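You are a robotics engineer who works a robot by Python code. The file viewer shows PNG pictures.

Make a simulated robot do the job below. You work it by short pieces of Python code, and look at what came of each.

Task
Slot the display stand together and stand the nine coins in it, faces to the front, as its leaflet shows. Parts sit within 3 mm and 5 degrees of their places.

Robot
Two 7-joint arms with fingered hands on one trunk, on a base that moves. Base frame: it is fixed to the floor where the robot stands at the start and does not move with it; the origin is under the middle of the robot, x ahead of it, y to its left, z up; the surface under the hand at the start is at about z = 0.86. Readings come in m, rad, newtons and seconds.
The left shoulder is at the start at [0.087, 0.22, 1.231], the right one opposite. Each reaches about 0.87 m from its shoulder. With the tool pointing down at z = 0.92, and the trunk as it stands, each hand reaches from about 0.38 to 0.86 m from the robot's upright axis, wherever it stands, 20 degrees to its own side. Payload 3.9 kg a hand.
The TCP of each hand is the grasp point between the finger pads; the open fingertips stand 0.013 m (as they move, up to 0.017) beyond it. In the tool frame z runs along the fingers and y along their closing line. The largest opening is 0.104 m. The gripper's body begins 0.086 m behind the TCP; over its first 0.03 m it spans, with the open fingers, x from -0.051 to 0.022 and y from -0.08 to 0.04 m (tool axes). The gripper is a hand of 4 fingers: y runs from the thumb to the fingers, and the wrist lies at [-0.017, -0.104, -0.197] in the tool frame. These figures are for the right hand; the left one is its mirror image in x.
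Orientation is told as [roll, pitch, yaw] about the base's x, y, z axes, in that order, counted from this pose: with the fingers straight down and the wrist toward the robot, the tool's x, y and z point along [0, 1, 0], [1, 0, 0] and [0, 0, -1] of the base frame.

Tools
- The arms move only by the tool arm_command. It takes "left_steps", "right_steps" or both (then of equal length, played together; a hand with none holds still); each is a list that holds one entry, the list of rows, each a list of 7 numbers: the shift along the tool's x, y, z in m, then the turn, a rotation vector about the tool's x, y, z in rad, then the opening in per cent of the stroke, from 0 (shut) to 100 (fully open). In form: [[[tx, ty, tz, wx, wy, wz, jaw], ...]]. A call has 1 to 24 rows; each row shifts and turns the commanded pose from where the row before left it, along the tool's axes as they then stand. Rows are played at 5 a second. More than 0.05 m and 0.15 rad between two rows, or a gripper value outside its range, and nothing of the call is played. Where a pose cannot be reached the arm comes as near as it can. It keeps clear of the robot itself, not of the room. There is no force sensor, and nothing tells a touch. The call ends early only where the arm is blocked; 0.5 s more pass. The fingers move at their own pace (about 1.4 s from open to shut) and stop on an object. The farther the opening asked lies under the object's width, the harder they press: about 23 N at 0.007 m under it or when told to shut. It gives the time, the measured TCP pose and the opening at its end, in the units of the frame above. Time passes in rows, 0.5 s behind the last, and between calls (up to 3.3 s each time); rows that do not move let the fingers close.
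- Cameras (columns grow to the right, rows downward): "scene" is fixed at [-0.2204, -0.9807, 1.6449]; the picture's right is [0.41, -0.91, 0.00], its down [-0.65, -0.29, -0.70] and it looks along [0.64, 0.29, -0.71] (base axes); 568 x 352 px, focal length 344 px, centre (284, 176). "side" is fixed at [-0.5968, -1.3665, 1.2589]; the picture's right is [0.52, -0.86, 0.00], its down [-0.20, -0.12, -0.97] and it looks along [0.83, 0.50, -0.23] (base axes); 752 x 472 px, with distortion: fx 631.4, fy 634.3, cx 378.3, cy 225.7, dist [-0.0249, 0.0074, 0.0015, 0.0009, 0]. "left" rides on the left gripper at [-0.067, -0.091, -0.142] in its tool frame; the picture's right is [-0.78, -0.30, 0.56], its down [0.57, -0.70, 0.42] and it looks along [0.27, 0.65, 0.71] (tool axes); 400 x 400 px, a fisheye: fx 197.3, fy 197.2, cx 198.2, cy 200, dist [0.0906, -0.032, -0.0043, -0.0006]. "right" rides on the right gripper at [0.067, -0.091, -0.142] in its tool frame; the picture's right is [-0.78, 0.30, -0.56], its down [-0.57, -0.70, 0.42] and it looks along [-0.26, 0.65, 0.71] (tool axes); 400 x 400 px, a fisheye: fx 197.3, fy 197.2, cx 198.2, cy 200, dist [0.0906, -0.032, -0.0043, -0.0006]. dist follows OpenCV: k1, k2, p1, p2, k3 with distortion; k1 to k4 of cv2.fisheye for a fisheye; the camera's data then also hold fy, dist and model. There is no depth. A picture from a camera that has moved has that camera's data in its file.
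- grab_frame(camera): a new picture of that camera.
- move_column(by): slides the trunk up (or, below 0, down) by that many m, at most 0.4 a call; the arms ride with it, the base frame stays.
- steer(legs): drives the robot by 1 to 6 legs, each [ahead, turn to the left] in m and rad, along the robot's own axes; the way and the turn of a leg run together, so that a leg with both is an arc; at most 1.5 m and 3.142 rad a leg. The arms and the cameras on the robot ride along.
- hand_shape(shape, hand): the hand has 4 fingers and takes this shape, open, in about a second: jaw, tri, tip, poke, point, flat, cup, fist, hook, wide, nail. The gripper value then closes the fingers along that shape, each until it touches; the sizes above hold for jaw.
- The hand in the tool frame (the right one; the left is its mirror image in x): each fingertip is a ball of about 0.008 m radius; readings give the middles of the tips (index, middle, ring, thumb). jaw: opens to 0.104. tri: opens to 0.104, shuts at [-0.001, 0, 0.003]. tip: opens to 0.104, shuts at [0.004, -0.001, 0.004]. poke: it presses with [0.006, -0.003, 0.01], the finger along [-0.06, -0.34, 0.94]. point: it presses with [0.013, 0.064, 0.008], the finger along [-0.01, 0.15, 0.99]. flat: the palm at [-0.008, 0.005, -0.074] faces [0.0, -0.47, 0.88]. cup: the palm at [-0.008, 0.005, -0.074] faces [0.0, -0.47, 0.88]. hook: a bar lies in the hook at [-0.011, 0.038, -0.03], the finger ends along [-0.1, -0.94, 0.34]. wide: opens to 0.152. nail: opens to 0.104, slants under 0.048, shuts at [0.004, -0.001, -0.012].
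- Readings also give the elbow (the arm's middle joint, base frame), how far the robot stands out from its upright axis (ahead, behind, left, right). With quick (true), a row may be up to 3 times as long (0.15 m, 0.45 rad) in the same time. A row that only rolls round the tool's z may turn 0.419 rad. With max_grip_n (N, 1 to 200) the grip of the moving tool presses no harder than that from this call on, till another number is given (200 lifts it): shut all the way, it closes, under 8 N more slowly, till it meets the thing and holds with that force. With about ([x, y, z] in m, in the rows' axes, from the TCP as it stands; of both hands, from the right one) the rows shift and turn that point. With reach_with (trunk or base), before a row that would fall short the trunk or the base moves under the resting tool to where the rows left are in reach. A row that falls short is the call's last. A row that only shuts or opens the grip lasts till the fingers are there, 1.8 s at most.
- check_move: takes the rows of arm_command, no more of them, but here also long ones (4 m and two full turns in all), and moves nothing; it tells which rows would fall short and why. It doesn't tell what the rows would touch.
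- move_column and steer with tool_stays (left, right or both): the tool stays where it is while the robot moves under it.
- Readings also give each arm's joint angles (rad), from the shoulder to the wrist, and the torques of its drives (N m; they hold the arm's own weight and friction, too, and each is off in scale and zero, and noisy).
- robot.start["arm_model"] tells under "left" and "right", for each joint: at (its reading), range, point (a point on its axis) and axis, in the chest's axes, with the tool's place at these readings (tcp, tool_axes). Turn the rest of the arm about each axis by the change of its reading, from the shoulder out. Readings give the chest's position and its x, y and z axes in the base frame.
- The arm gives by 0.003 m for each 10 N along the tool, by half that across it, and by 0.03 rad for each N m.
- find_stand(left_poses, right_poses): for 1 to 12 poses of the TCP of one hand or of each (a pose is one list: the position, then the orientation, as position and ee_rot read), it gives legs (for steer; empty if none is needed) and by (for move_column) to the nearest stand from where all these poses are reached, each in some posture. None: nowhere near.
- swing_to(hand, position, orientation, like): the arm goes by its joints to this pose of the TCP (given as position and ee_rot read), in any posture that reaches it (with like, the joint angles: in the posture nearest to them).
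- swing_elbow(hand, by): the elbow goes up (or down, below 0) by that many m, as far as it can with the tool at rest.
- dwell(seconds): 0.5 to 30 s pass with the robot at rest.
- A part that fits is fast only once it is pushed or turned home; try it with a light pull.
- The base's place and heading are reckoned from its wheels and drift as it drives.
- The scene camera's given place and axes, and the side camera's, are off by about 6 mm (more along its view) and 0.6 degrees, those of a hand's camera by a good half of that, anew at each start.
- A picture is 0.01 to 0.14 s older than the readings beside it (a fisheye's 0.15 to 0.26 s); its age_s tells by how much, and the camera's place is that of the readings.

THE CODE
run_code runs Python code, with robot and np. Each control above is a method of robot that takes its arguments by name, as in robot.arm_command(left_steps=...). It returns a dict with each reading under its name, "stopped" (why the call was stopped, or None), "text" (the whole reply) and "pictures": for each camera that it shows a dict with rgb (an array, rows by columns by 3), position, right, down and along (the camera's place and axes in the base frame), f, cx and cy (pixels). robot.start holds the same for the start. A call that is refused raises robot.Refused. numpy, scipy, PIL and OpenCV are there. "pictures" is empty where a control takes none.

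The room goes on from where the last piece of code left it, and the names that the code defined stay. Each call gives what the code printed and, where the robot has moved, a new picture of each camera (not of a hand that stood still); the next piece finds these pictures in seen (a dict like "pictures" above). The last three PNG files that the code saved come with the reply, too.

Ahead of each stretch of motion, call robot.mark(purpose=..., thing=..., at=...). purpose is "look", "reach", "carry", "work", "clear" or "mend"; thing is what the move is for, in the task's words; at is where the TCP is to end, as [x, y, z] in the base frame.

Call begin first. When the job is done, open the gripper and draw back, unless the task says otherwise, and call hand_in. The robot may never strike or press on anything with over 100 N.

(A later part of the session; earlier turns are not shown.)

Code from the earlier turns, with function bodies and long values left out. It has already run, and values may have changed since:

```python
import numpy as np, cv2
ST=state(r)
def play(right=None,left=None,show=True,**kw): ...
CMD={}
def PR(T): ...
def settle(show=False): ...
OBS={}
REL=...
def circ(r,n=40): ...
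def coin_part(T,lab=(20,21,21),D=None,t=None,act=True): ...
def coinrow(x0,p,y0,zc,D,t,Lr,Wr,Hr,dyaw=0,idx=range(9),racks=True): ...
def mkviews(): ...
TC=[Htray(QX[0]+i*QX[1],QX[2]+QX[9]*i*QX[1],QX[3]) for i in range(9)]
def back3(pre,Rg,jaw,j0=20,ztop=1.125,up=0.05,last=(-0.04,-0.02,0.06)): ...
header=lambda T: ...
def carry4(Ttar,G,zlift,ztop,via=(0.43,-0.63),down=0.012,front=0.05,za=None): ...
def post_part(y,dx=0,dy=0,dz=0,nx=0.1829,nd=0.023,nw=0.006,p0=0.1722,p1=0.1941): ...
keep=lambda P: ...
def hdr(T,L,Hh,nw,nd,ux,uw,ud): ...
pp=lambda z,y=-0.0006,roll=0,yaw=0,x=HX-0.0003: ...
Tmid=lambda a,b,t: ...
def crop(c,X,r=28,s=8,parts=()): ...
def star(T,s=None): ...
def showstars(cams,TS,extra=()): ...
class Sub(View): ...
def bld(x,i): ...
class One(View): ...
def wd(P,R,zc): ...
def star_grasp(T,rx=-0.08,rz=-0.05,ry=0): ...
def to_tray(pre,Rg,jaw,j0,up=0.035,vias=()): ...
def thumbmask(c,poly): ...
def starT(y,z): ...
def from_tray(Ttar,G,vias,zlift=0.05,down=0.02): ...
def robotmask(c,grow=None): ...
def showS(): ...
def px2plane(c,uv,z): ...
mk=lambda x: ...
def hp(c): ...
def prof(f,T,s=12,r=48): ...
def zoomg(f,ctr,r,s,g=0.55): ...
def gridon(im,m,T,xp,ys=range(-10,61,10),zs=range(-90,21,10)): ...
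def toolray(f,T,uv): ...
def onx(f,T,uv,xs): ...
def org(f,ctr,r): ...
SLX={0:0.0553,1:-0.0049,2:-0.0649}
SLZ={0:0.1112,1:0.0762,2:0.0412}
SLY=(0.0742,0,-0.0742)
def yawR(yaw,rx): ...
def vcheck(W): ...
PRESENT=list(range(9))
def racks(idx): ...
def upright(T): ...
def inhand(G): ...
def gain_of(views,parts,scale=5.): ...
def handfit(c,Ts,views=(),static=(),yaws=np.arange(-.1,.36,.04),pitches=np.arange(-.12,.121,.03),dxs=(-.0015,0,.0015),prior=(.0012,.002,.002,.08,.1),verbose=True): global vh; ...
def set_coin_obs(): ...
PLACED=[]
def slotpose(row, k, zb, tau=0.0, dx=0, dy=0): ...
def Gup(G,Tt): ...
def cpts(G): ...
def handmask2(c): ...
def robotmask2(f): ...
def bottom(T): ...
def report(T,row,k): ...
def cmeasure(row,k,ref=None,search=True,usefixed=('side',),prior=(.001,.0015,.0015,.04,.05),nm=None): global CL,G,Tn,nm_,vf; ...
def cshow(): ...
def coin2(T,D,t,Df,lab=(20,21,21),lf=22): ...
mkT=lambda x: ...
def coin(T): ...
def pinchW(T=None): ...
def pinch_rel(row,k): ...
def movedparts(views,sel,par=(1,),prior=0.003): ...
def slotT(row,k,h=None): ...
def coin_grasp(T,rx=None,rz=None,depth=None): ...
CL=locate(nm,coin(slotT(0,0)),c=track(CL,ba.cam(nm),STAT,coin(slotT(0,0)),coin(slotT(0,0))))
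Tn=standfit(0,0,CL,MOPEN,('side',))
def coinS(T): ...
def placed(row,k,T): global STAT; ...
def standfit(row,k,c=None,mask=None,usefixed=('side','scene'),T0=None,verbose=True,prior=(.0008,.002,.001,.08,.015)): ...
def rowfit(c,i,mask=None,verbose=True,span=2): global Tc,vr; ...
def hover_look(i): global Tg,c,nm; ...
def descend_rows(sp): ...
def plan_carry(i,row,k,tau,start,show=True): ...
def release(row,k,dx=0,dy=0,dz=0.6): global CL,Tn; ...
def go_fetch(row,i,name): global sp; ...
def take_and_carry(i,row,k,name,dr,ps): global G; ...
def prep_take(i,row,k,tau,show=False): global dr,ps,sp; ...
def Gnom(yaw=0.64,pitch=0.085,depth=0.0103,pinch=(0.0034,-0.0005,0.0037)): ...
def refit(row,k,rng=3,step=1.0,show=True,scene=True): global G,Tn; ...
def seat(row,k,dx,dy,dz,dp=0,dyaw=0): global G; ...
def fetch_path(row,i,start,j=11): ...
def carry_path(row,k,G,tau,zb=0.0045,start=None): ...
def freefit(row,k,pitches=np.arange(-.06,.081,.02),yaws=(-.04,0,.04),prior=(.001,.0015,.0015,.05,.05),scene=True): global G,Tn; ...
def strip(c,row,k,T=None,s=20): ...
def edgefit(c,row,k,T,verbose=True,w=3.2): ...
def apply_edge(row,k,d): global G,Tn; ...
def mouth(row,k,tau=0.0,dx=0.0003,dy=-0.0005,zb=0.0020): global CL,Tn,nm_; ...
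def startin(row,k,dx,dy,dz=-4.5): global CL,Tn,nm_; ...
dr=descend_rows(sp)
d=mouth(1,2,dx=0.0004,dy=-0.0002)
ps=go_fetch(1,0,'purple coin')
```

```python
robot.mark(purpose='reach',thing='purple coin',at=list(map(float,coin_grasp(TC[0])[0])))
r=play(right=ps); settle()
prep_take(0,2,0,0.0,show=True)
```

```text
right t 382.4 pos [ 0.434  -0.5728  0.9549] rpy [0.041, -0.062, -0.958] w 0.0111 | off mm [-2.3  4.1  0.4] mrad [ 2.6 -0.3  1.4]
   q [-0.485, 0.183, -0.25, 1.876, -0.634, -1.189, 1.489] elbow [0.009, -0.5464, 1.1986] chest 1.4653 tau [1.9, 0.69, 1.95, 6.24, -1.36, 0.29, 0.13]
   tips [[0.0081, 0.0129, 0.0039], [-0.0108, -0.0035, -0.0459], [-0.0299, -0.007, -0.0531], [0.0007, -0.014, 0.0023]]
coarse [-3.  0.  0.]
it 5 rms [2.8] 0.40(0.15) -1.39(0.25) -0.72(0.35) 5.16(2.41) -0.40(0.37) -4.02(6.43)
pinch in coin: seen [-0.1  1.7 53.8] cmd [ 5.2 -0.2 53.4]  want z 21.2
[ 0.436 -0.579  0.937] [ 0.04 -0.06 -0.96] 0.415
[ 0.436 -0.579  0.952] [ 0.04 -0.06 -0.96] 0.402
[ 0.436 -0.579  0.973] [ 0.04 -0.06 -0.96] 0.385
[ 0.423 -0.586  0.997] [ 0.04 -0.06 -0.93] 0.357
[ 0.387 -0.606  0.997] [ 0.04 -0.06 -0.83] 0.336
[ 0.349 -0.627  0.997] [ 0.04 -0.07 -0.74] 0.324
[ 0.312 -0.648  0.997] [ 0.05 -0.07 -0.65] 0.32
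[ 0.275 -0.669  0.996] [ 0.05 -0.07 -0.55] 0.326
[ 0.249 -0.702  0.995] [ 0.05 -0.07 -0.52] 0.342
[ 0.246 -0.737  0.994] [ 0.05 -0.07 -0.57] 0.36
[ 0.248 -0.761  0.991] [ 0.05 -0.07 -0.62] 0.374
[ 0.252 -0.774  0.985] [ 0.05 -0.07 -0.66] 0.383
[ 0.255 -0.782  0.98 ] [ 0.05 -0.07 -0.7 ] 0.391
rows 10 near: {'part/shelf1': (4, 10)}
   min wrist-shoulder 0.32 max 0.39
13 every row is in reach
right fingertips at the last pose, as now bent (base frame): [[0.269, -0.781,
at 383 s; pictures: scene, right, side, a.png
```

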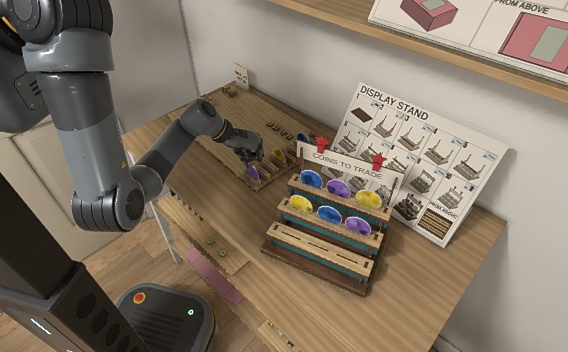

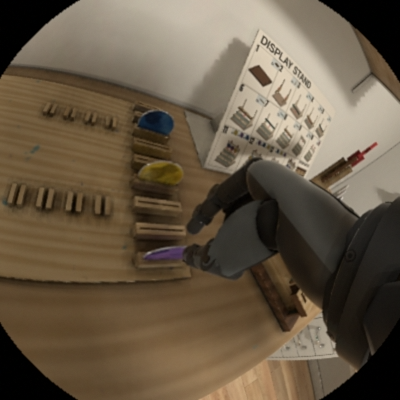

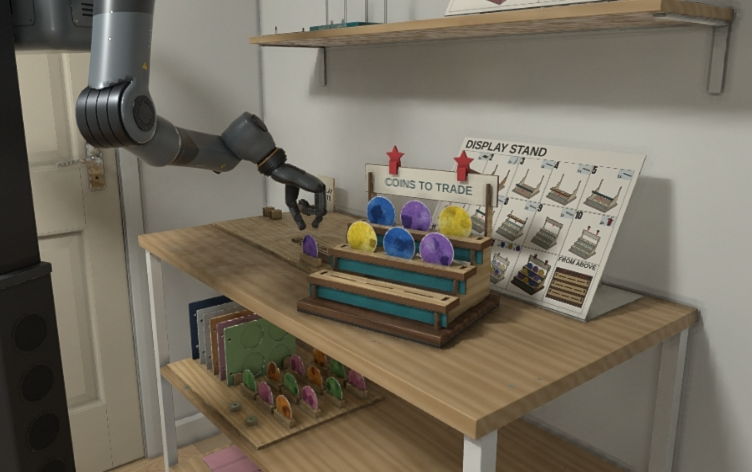

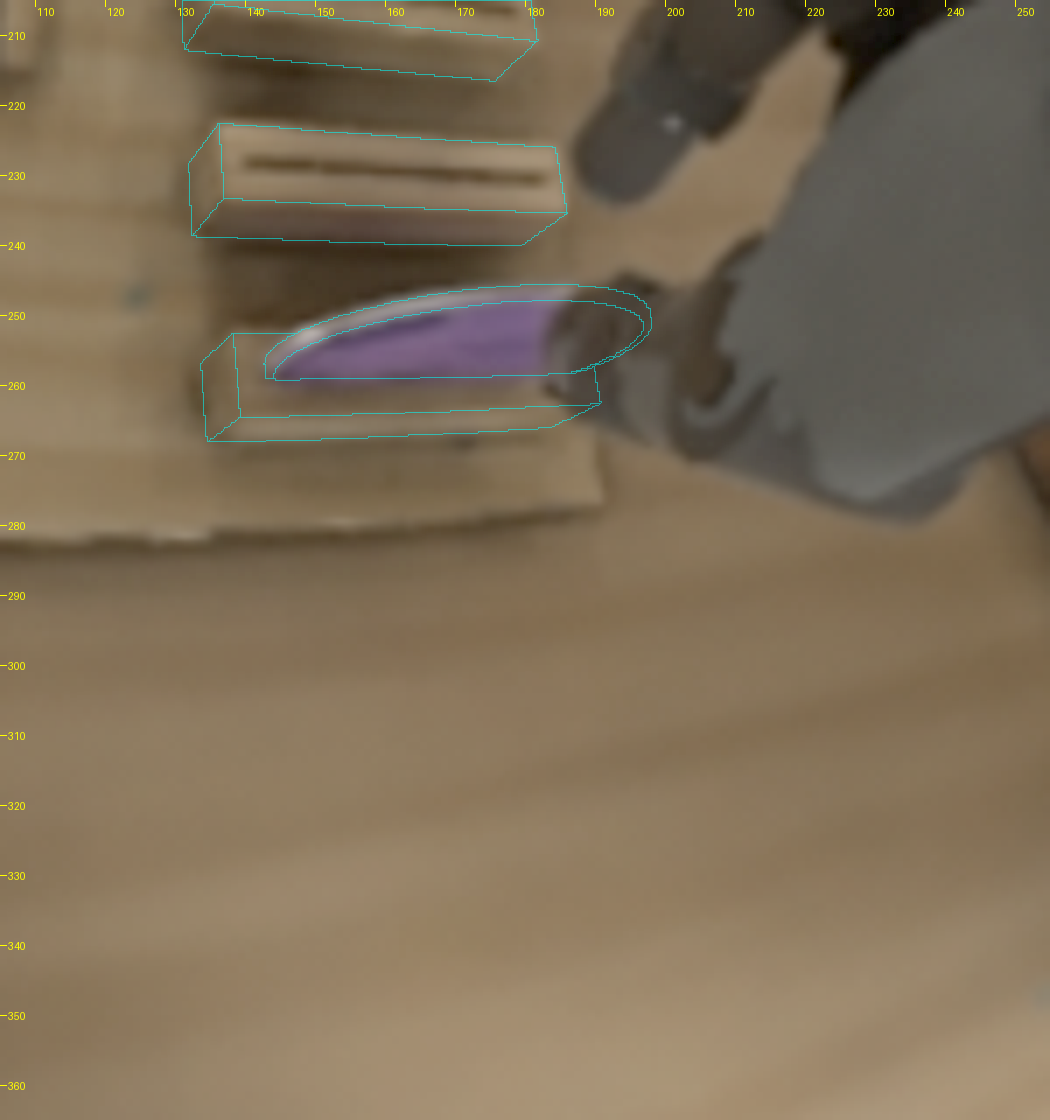

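```python
print(np.round(SLZ,4),np.round(SLX,4), PR(slotT(2,0))[0])
take_and_carry(0,2,0,'purple coin',dr,ps)
freefit(2,0); d=edgefit(CL,2,0,Tn); cshow(); _=strip(CL,2,0,Tn); print('d',d)
```

```text
Traceback (most recent call last):
  File "code255", line 1, in <module>
    print(np.round(SLZ,4),np.round(SLX,4), PR(slotT(2,0))[0])
          ~~~~~~~~^^^^^^^
TypeError: unsupported operand type(s) for *: 'dict' and 'float'
at 383 s; pictures: none, as the robot has not moved
```

```python
print(SLZ,SLX,SLY, PR(slotT(2,0))[0]); print([k for k in OBS if 'shelf' in k], [(k_,np.round(T_[:3,3],3)) for k_,T_ in REL])
```

```text
{0: 0.1112, 1: 0.0762, 2: 0.0412} {0: 0.0553, 1: -0.0049, 2: -0.0649} (0.0742, 0, -0.0742) [ 0.2563 -0.7771  0.9396]
['wallshelf', 'shelf1', 'shelf2', 'shelf3'] [('side', array([-0.089,  0.12 ,  0.   ])), ('side', array([-0.089, -0.12 ,  0.   ])), ('riser', array([-0.08 , -0.   ,  0.005])), ('shelf', array([-0.06 , -0.   ,  0.027])), ('riser', array([-0.02, -0.  ,  0.04])), ('shelf', array([ 0.   , -0.   ,  0.062])), ('riser', array([ 0.04 , -0.   ,  0.075])), ('shelf', array([0.06 , 0.   , 0.097])), ('header', array([0.093, 0.   , 0.161])), ('star', array([ 0.094, -0.07 ,  0.2  ])), ('star', array([0.094, 0.07 , 0.199]))]
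at 383 s; pictures: none, as the robot has not moved
```

```python
take_and_carry(0,2,0,'purple coin',dr,ps)
freefit(2,0); d=edgefit(CL,2,0,Tn); cshow(); _=strip(CL,2,0,Tn); print('d',d)
```

```text
right t 385.2 pos [ 0.434  -0.5754  0.9223] rpy [0.041, -0.062, -0.958] w 0.0 | off mm [-1.8  3.1  0.4] mrad [ 2.6 -0.3  1.4]
   q [-0.464, 0.213, -0.269, 1.765, -0.642, -1.126, 1.578] elbow [0.0178, -0.5527, 1.2002] chest 1.4654 tau [2.75, 1.67, 2.59, 5.65, -1.28, 0.23, 0.18]
   tips [[0.007, 0.0058, 0.0048], [-0.0112, -0.0029, -0.0486], [-0.0299, -0.0071, -0.0562], [0.0001, -0.0062, 0.0023]]
right t 388.8 pos [ 0.2533 -0.7808  0.981 ] rpy [0.054, -0.066, -0.693] w 0.0 | off mm [-1.9  1.2  1. ] mrad [ 3.8 -0.4  2.2]
   q [-1.0, 0.101, 0.344, 2.079, 0.218, -0.546, 0.482] elbow [-0.1208, -0.5294, 1.2871] chest 1.466 tau [-7.44, 3.56, 6.63, 5.36, -0.97, 0.69, 0.17]
   tips [[0.0068, 0.0061, 0.0034], [-0.0109, -0.0019, -0.0571], [-0.0296, -0.0043, -0.0658], [0.0003, -0.0055, 0.0023]]
it 5 rms [3.6] 
   cam [-1.2 -1.2 -0.1  2.5 -0.8 -1.4]
pred bottom vs slot x -0.39 y 0.84 z 4.99 | tilt 0.004 yaw 0.003
coarse [  1.   0.   0.  20. -40.]
it 8 rms [4.3, 5.2] 1.31(0.17) -0.41(0.25) 2.79(0.23) 0.19(5.98) 2.72(8.88)
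bottom vs slot x 0.90 y 0.43 z 7.79 | tilt 0.004 yaw 0.005
normal in tool [0.597 0.798 0.085] yaw 0.643 pitch 0.085 pinch in coin [-0.6  0.9 19.5]
coarse [0. 0. 0.]
it 3 rms [4.6, 5.0, 5.5] -0.13(0.15) -0.29(0.23) 0.12(0.20) 5.96(5.19) -7.02(7.82)
bottom vs slot x 0.46 y 0.14 z 7.91 | tilt -0.002 yaw -0.002
normal in tool [0.591 0.801 0.091] yaw 0.636 pitch 0.091 pinch in coin [-0.5  1.1 19.4]
edge: shift -1.7 rms 7.0 ([10.1 10.4]) -> bottom x -1.24
d -1.6999999999999988
at 389 s; pictures: scene, right, side, a.png, b.png, c.png
```

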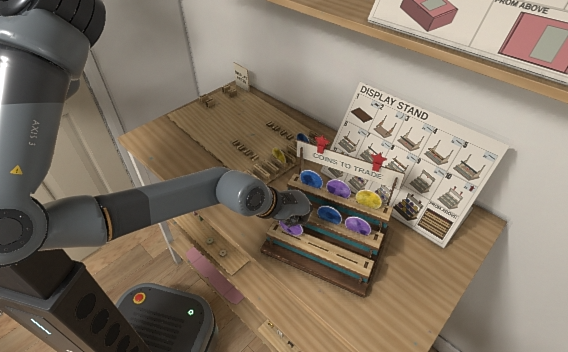

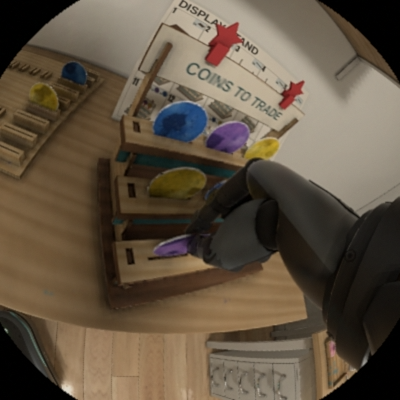

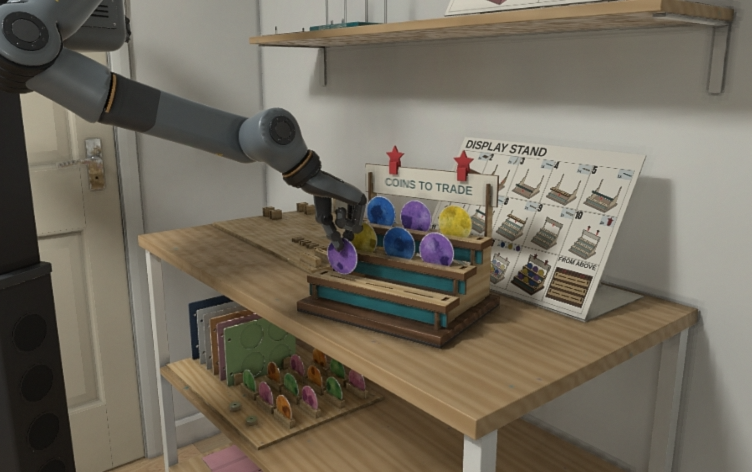

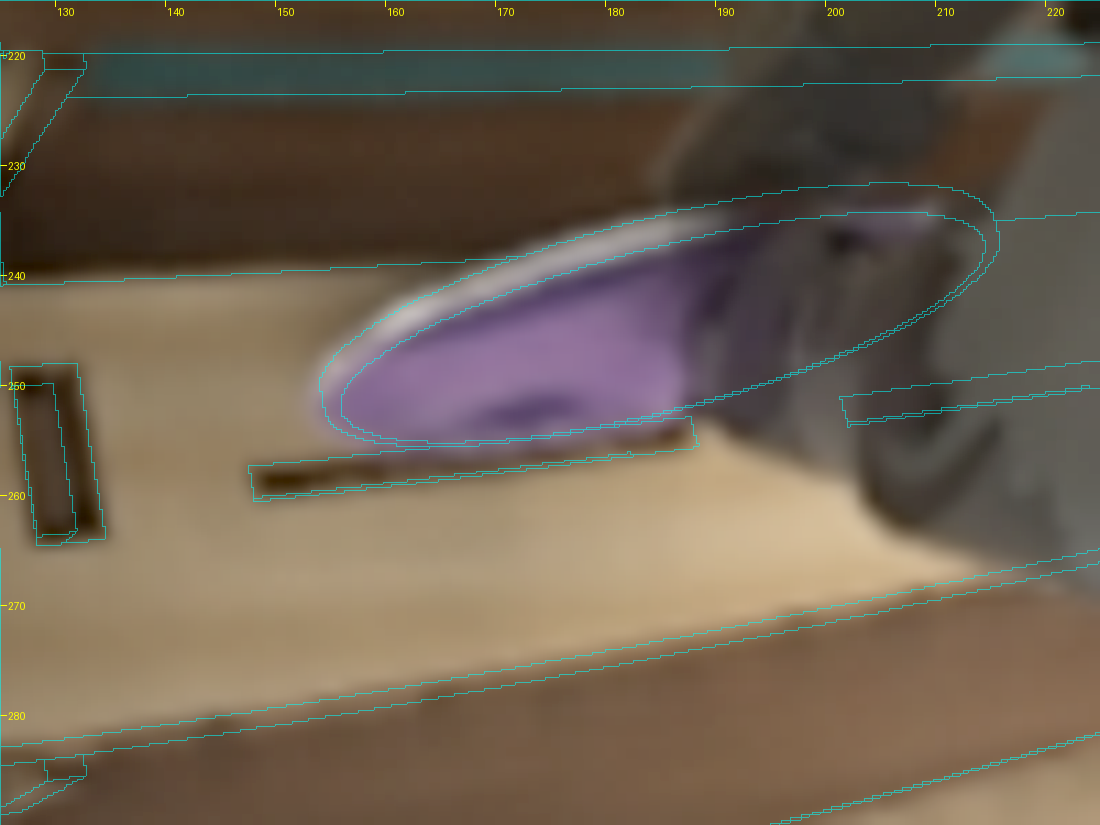

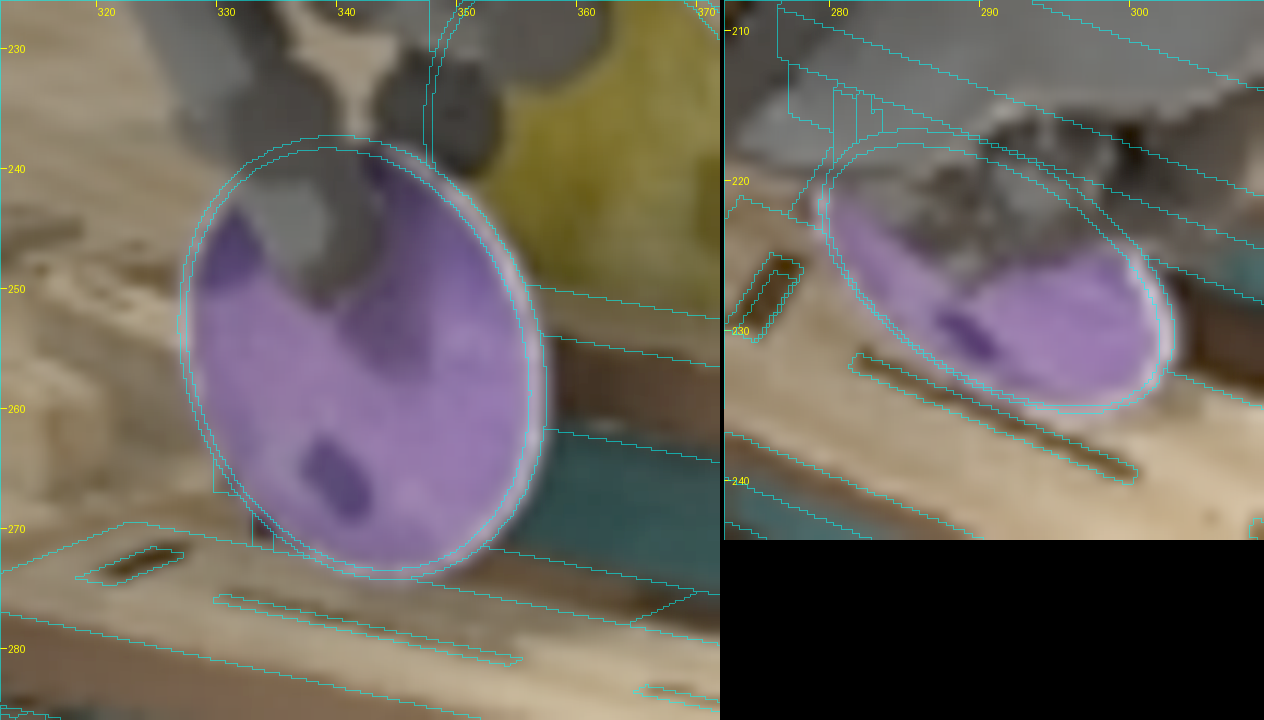

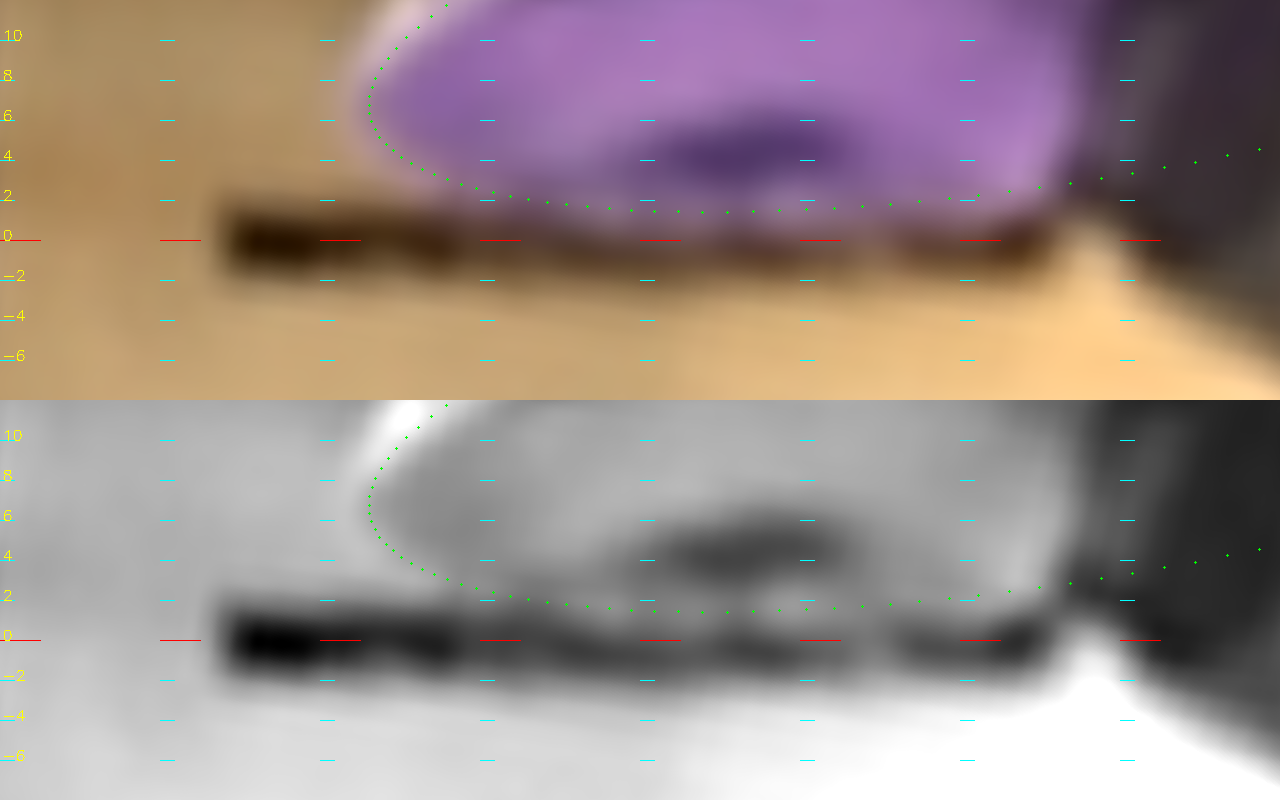

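```python
apply_edge(2,0,d)
d=mouth(2,0,dx=0.0001,dy=-0.0002)
```

```text
bottom vs slot x -1.23 y 0.14 z 7.94 | tilt -0.035 yaw -0.002
right t 390.0 pos [ 0.2533 -0.7796  0.9766] rpy [0.067, -0.091, -0.694] w 0.0 | off mm [-1.4  2.8  2.5] mrad [-0.4  6.8  0.7]
   q [-0.997, 0.086, 0.34, 2.058, 0.22, -0.497, 0.473] elbow [-0.1164, -0.5278, 1.2888] chest 1.4654 tau [-7.41, 3.78, 6.61, 5.17, -0.95, 0.78, 0.12]
   tips [[0.0068, 0.0061, 0.0034], [-0.0109, -0.0019, -0.0571], [-0.0296, -0.0043, -0.0658], [0.0003, -0.0055, 0.0023]]
track n 55486 corr 0.89 [-0.53 -1.44  0.75  0.85  1.37  0.66] +- [0.02 0.02 0.03 0.13 0.15 0.09]
it 3 rms [3.6] 
   cam [-0.1 -0.2 -0.1 -1.5  0.3  0.2]
bottom vs slot x 0.68 y -0.47 z 2.73 | tilt -0.009 yaw -0.003
edge: shift -0.4 rms 6.6 ([8.4 9.7]) -> bottom x 0.28
at 391 s; pictures: scene, right, side, a.png, b.png, c.png
```

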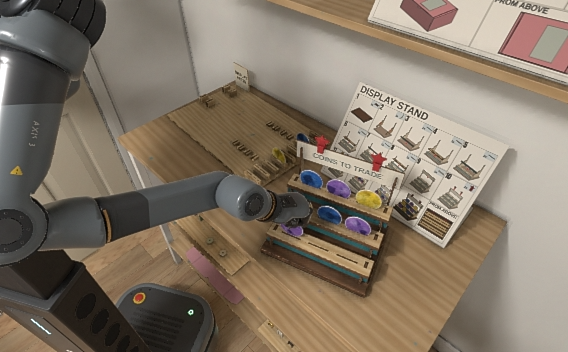

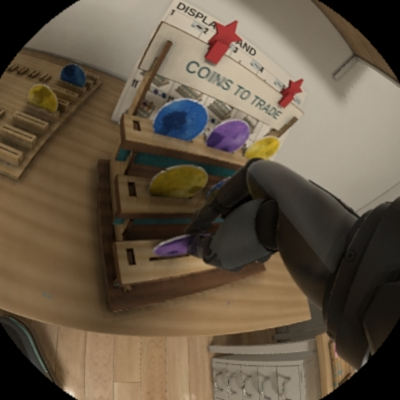

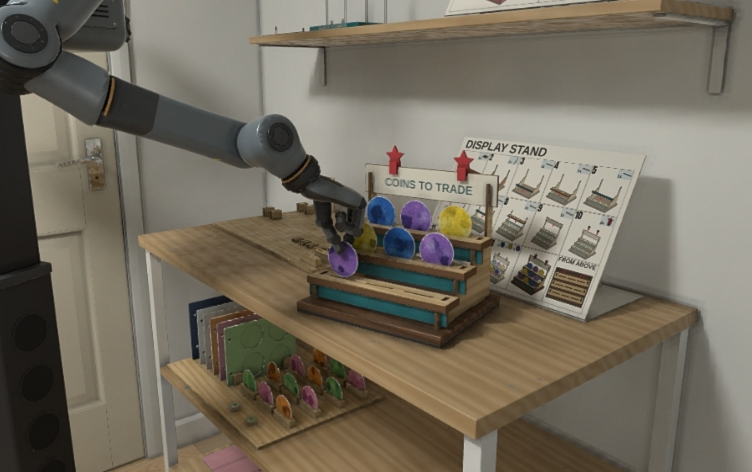

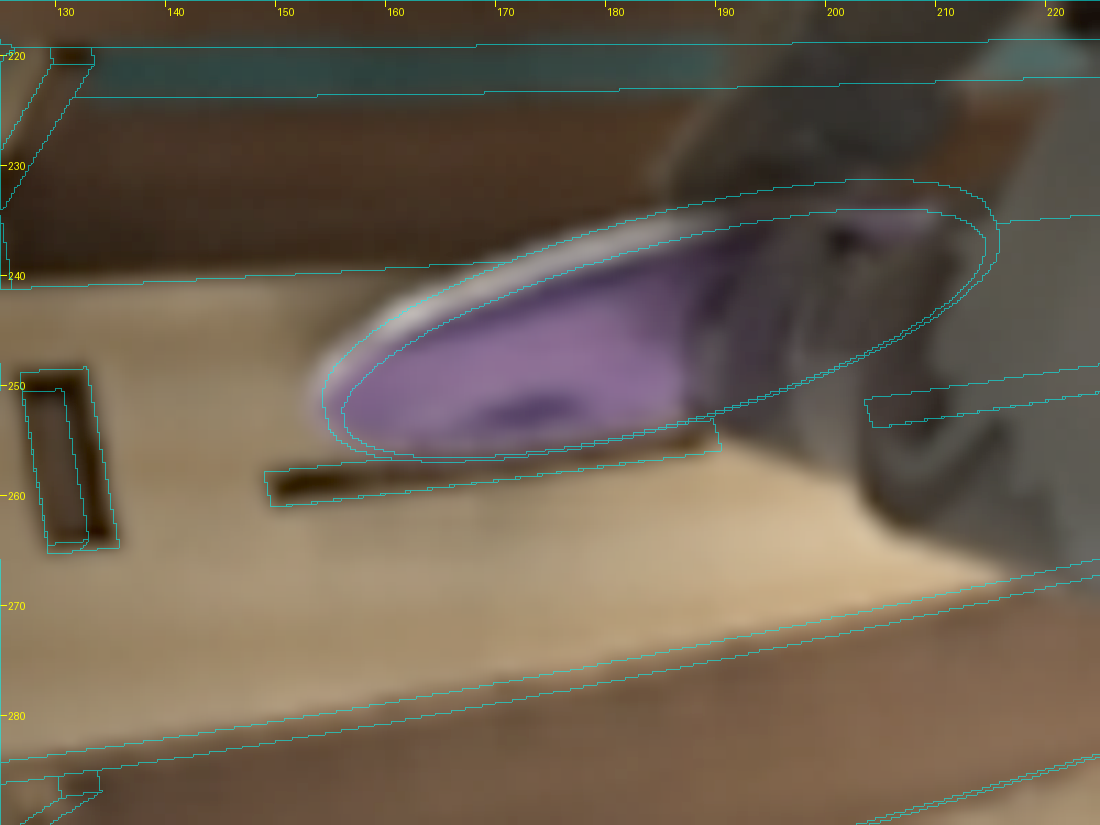

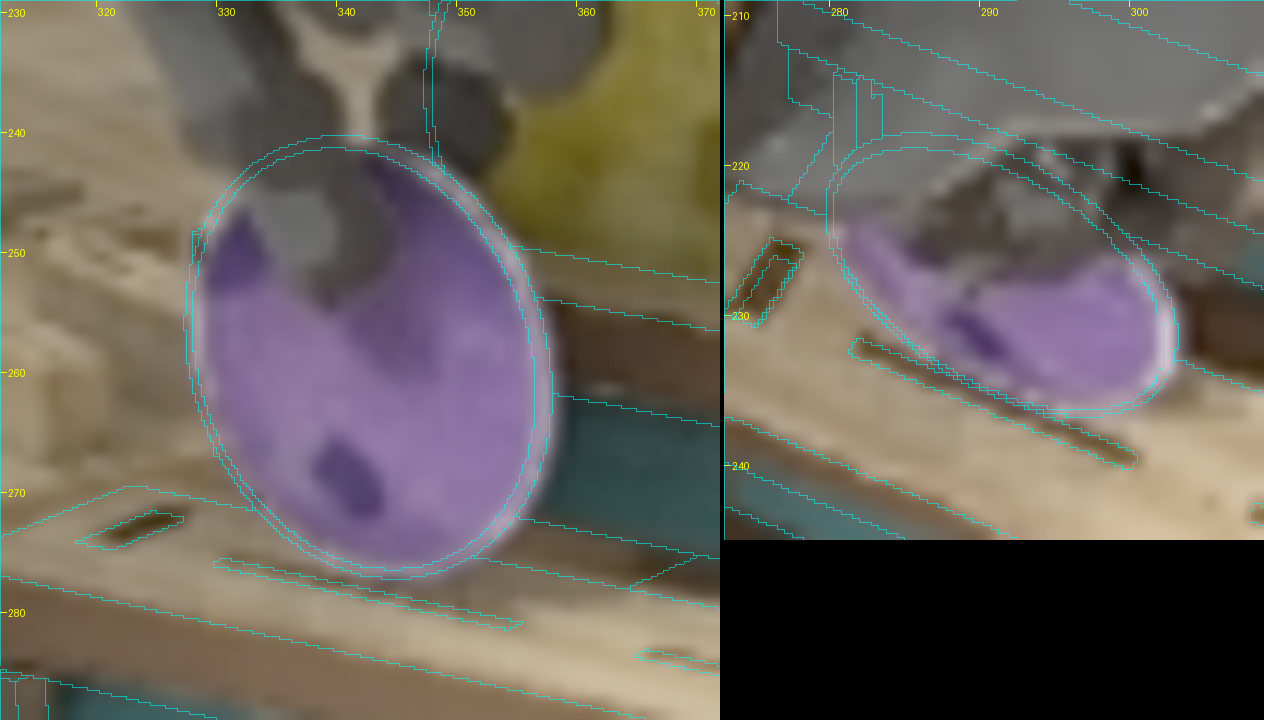

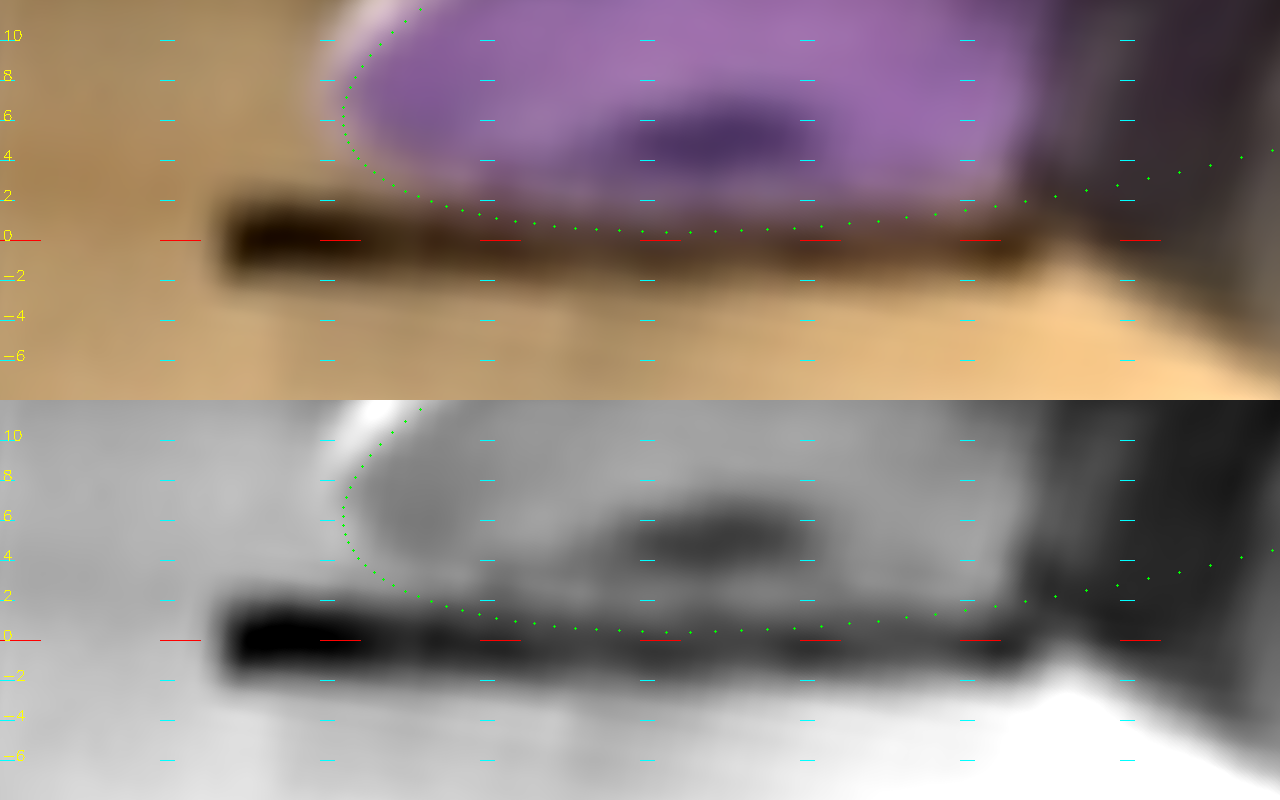

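```python
apply_edge(2,0,d)
startin(2,0,-0.35,0.1)
```

```text
bottom vs slot x 0.28 y -0.47 z 2.74 | tilt -0.016 yaw -0.003
right t 391.4 pos [ 0.2522 -0.7793  0.9681] rpy [0.067, -0.091, -0.694] w 0.0 | off mm [-2.2  2.9  1.3] mrad [-0.4  6.8  0.7]
   q [-0.986, 0.08, 0.337, 2.033, 0.213, -0.482, 0.466] elbow [-0.1141, -0.5266, 1.2868] chest 1.4654 tau [-7.36, 3.6, 6.4, 5.2, -0.91, 0.78, 0.14]
   tips [[0.0068, 0.0061, 0.0034], [-0.0109, -0.0019, -0.0571], [-0.0296, -0.0043, -0.0658], [0.0003, -0.0055, 0.0023]]
dtau [ 0.06 -0.03 -0.04 -0.11  0.03  0.04  0.01]
track n 55305 corr 0.88 [-0.39 -1.05 -0.12  0.33  2.16  0.81] +- [0.02 0.01 0.03 0.12 0.15 0.09]
it 2 rms [3.7] 
   cam [-0.   0.1  0.1  0.4  0.3 -0.1]
pred bottom vs slot x -0.49 y 0.21 z -5.18 | tilt -0.016 yaw -0.003
coarse [0. 0. 0. 0. 0.]
it 3 rms [4.3, 4.6] 0.18(0.15) -0.00(0.24) -0.30(0.25) -25.49(5.46) 4.94(8.59)
bottom vs slot x 1.02 y 0.20 z -5.49 | tilt 0.009 yaw 0.002
normal in tool [0.594 0.797 0.105] yaw 0.641 pitch 0.105 pinch in coin [-0.7  1.2 19.7]
at 392 s; pictures: scene, right, side, a.png, b.png
```

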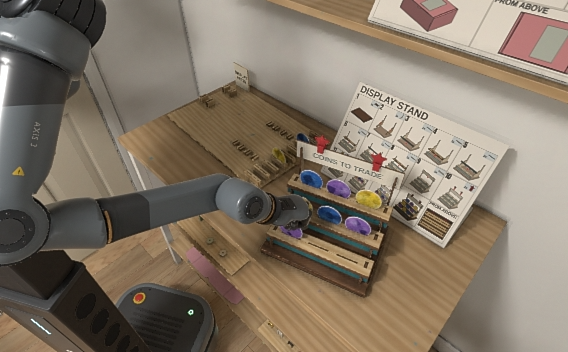

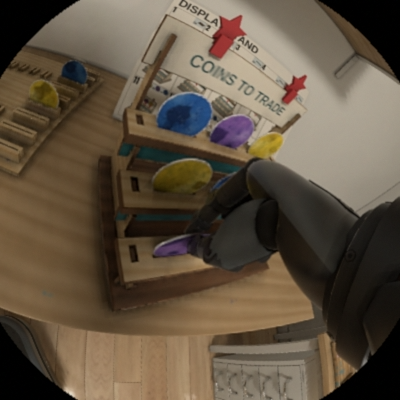

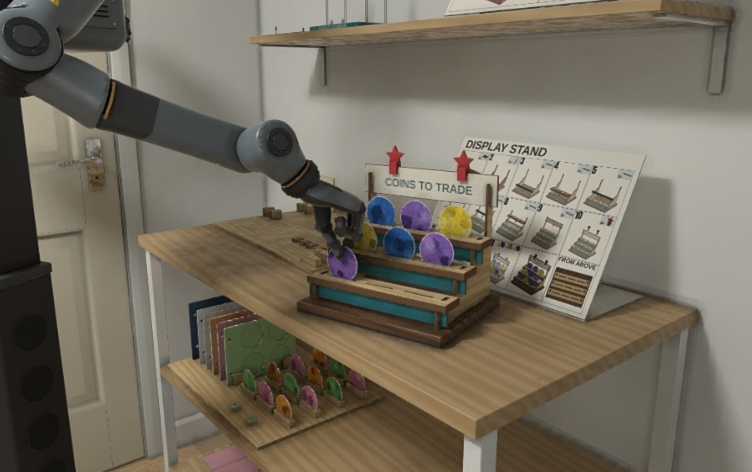

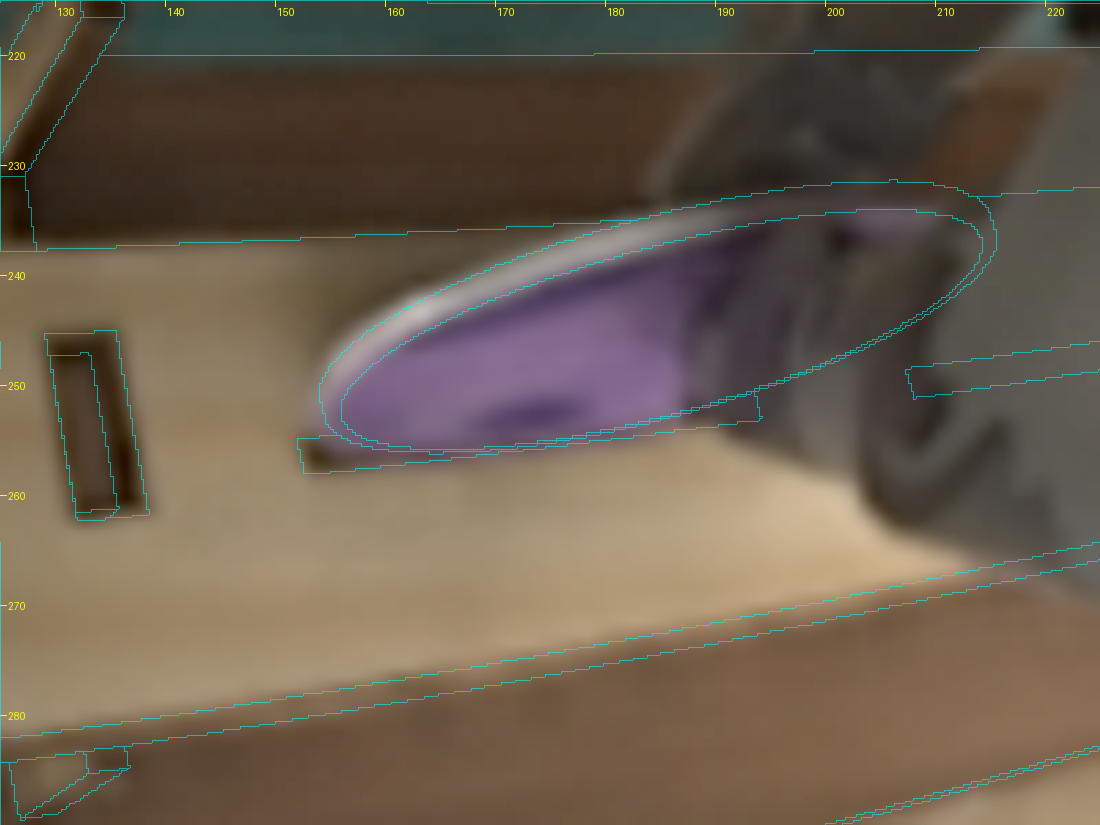

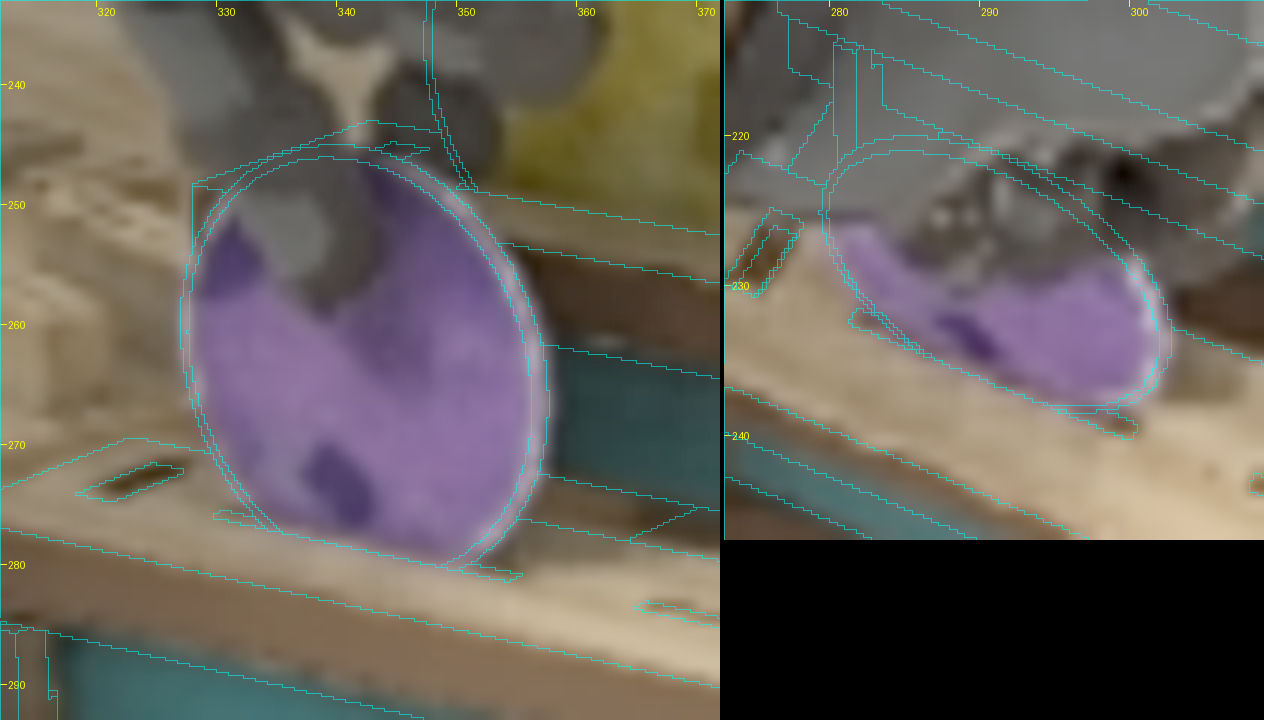

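```python
t0=np.array(ST['right_joint torques'])
seat(2,0,-0.4,-0.2,-7.0)
print('dtau',np.round(np.array(ST['right_joint torques'])-t0,2))
```

```text
right t 392.6 pos [ 0.2526 -0.7786  0.9624] rpy [0.068, -0.094, -0.693] w 0.0009 | off mm [-1.4  3.8  2.6] mrad [-1.5  3.8  1.8]
   q [-0.974, 0.077, 0.337, 2.012, 0.209, -0.469, 0.463] elbow [-0.1134, -0.5243, 1.2794] chest 1.4655 tau [-7.98, 3.2, 5.62, 4.5, -0.75, 0.46, 0.1]
   tips [[0.0067, 0.0049, 0.0021], [-0.0109, -0.0019, -0.0571], [-0.0296, -0.0043, -0.0658], [0.0003, -0.0055, 0.0023]]
track n 56386 corr 0.92 [-0.87 -0.34  0.14 -0.11  2.65 -0.27] +- [0.02 0.01 0.03 0.13 0.14 0.08]
it 2 rms [3.7] 
   cam [ 0.  -0.1 -0.1 -1.1  0.5 -0.2]
pred bottom vs slot x 0.50 y 0.37 z -11.16 | tilt -0.005 yaw 0.002
coarse [0. 0. 0. 0. 0.]
it 4 rms [4.1, 4.5] -0.43(0.18) 0.12(0.28) 0.98(0.25) -23.96(7.33) 4.28(9.18)
bottom vs slot x 1.33 y 0.50 z -10.17 | tilt 0.019 yaw 0.006
normal in tool [0.598 0.796 0.096] yaw 0.645 pitch 0.096 pinch in coin [-0.8  1.4 19.3]
dtau [-0.72 -0.3  -0.98 -0.67  0.11 -0.29 -0.05]
at 393 s; pictures: scene, right, side, a.png, b.png
```

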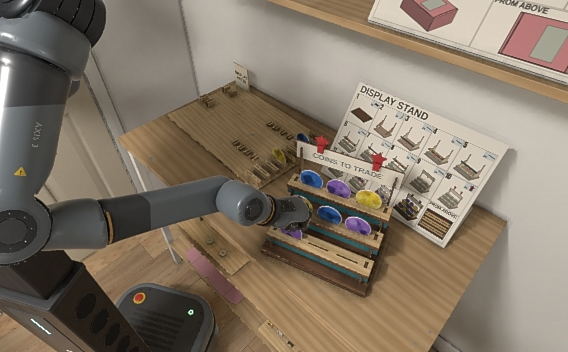

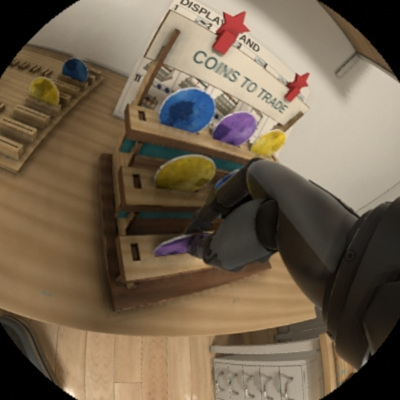

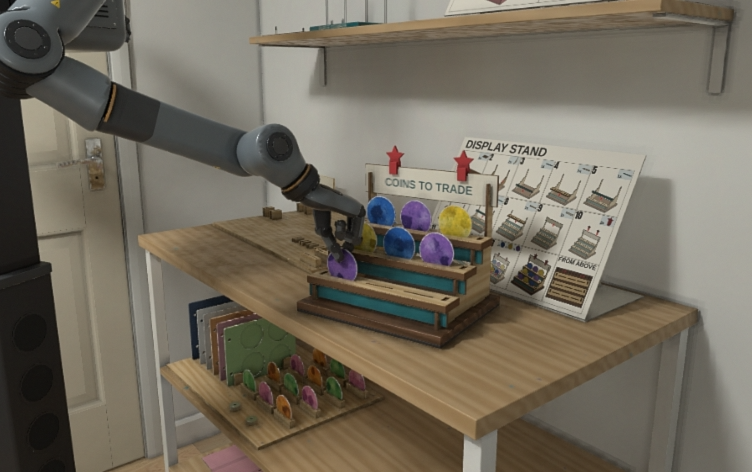

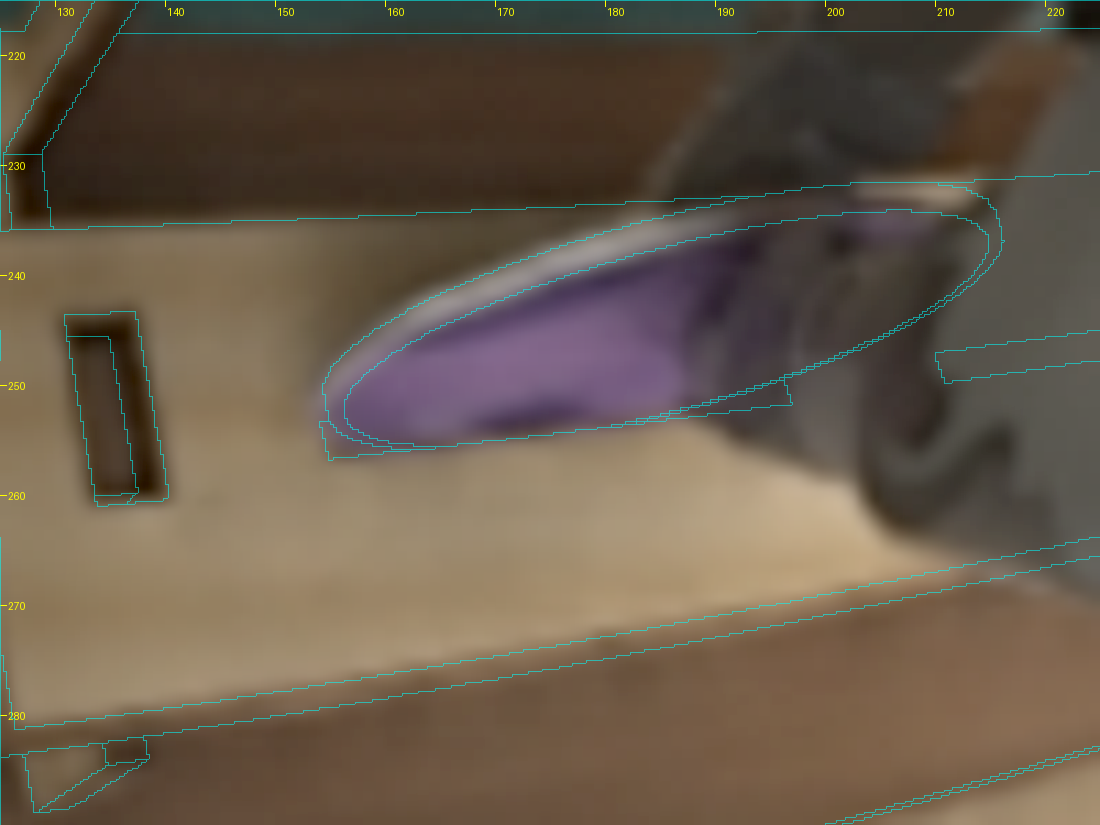

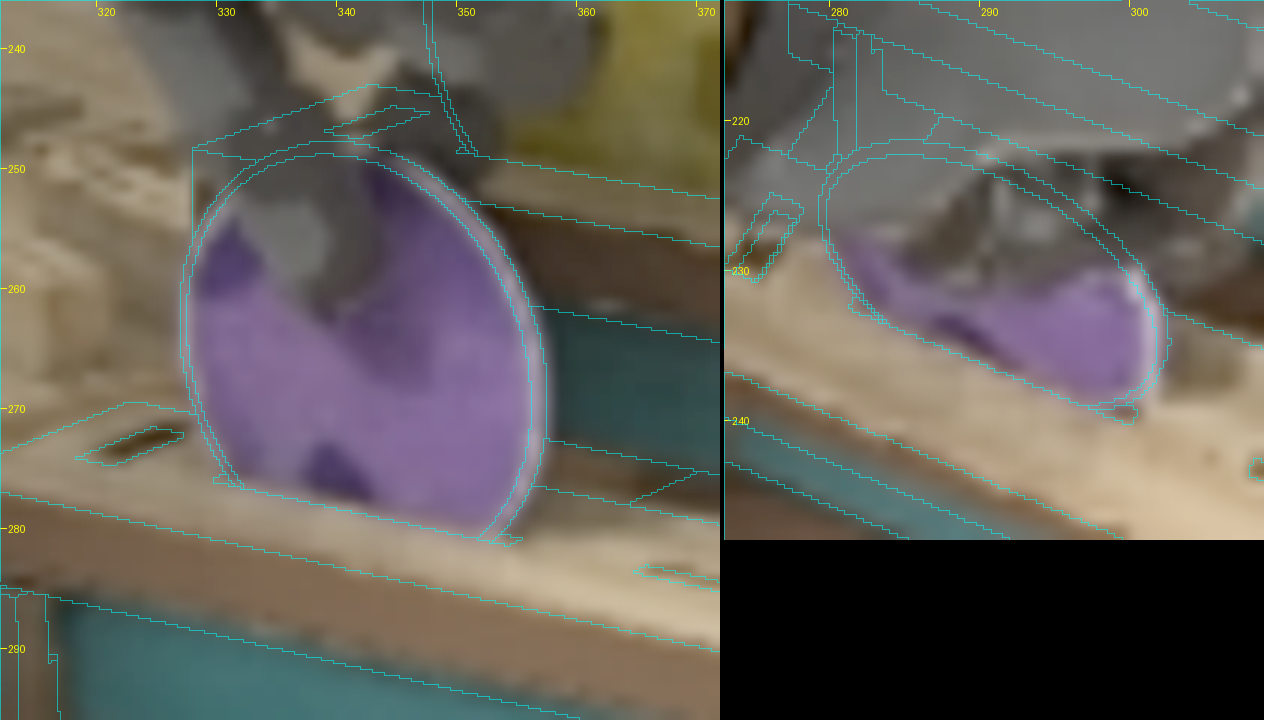

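```python
robot.mark(purpose='clear',thing='purple coin',at=list(map(float,CMD['right'][0])))
release(2,0,dz=0)
```

```text
right t 394.6 pos [ 0.2523 -0.7795  0.9614] rpy [0.068, -0.093, -0.695] w 0.0086 | off mm [-1.7  2.9  1.6] mrad [-0.9  4.6 -0.2]
   q [-0.972, 0.075, 0.335, 2.011, 0.208, -0.469, 0.463] elbow [-0.1134, -0.5243, 1.2794] chest 1.4654 tau [-7.84, 4.15, 6.44, 5.26, -0.86, 0.74, 0.16]
   tips [[0.0071, 0.0122, 0.0038], [-0.0115, -0.003, -0.0483], [-0.0306, -0.0077, -0.0566], [0.0004, -0.014, 0.0032]]
track n 56674 corr 0.97 [-0.18 -1.81  0.77 -1.62  1.95 -1.39] +- [0.01 0.01 0.02 0.11 0.13 0.07]
it 1 rms [3.8] 
   cam [-0.   0.  -0.   0.  -0.4  0.1]
it 3 rms [3.9, 4.4] 1.84(0.20) 0.76(0.22) 1.65(0.24) -33.92(5.29) 3.71(6.90)
coin 2 0 centre off mm [0.97 0.76 1.64] bottom vs slot x 2.04 y 0.76 z -10.34 | tilt 0.034 yaw 0.004
at 395 s; pictures: scene, right, side, a.png, b.png
```

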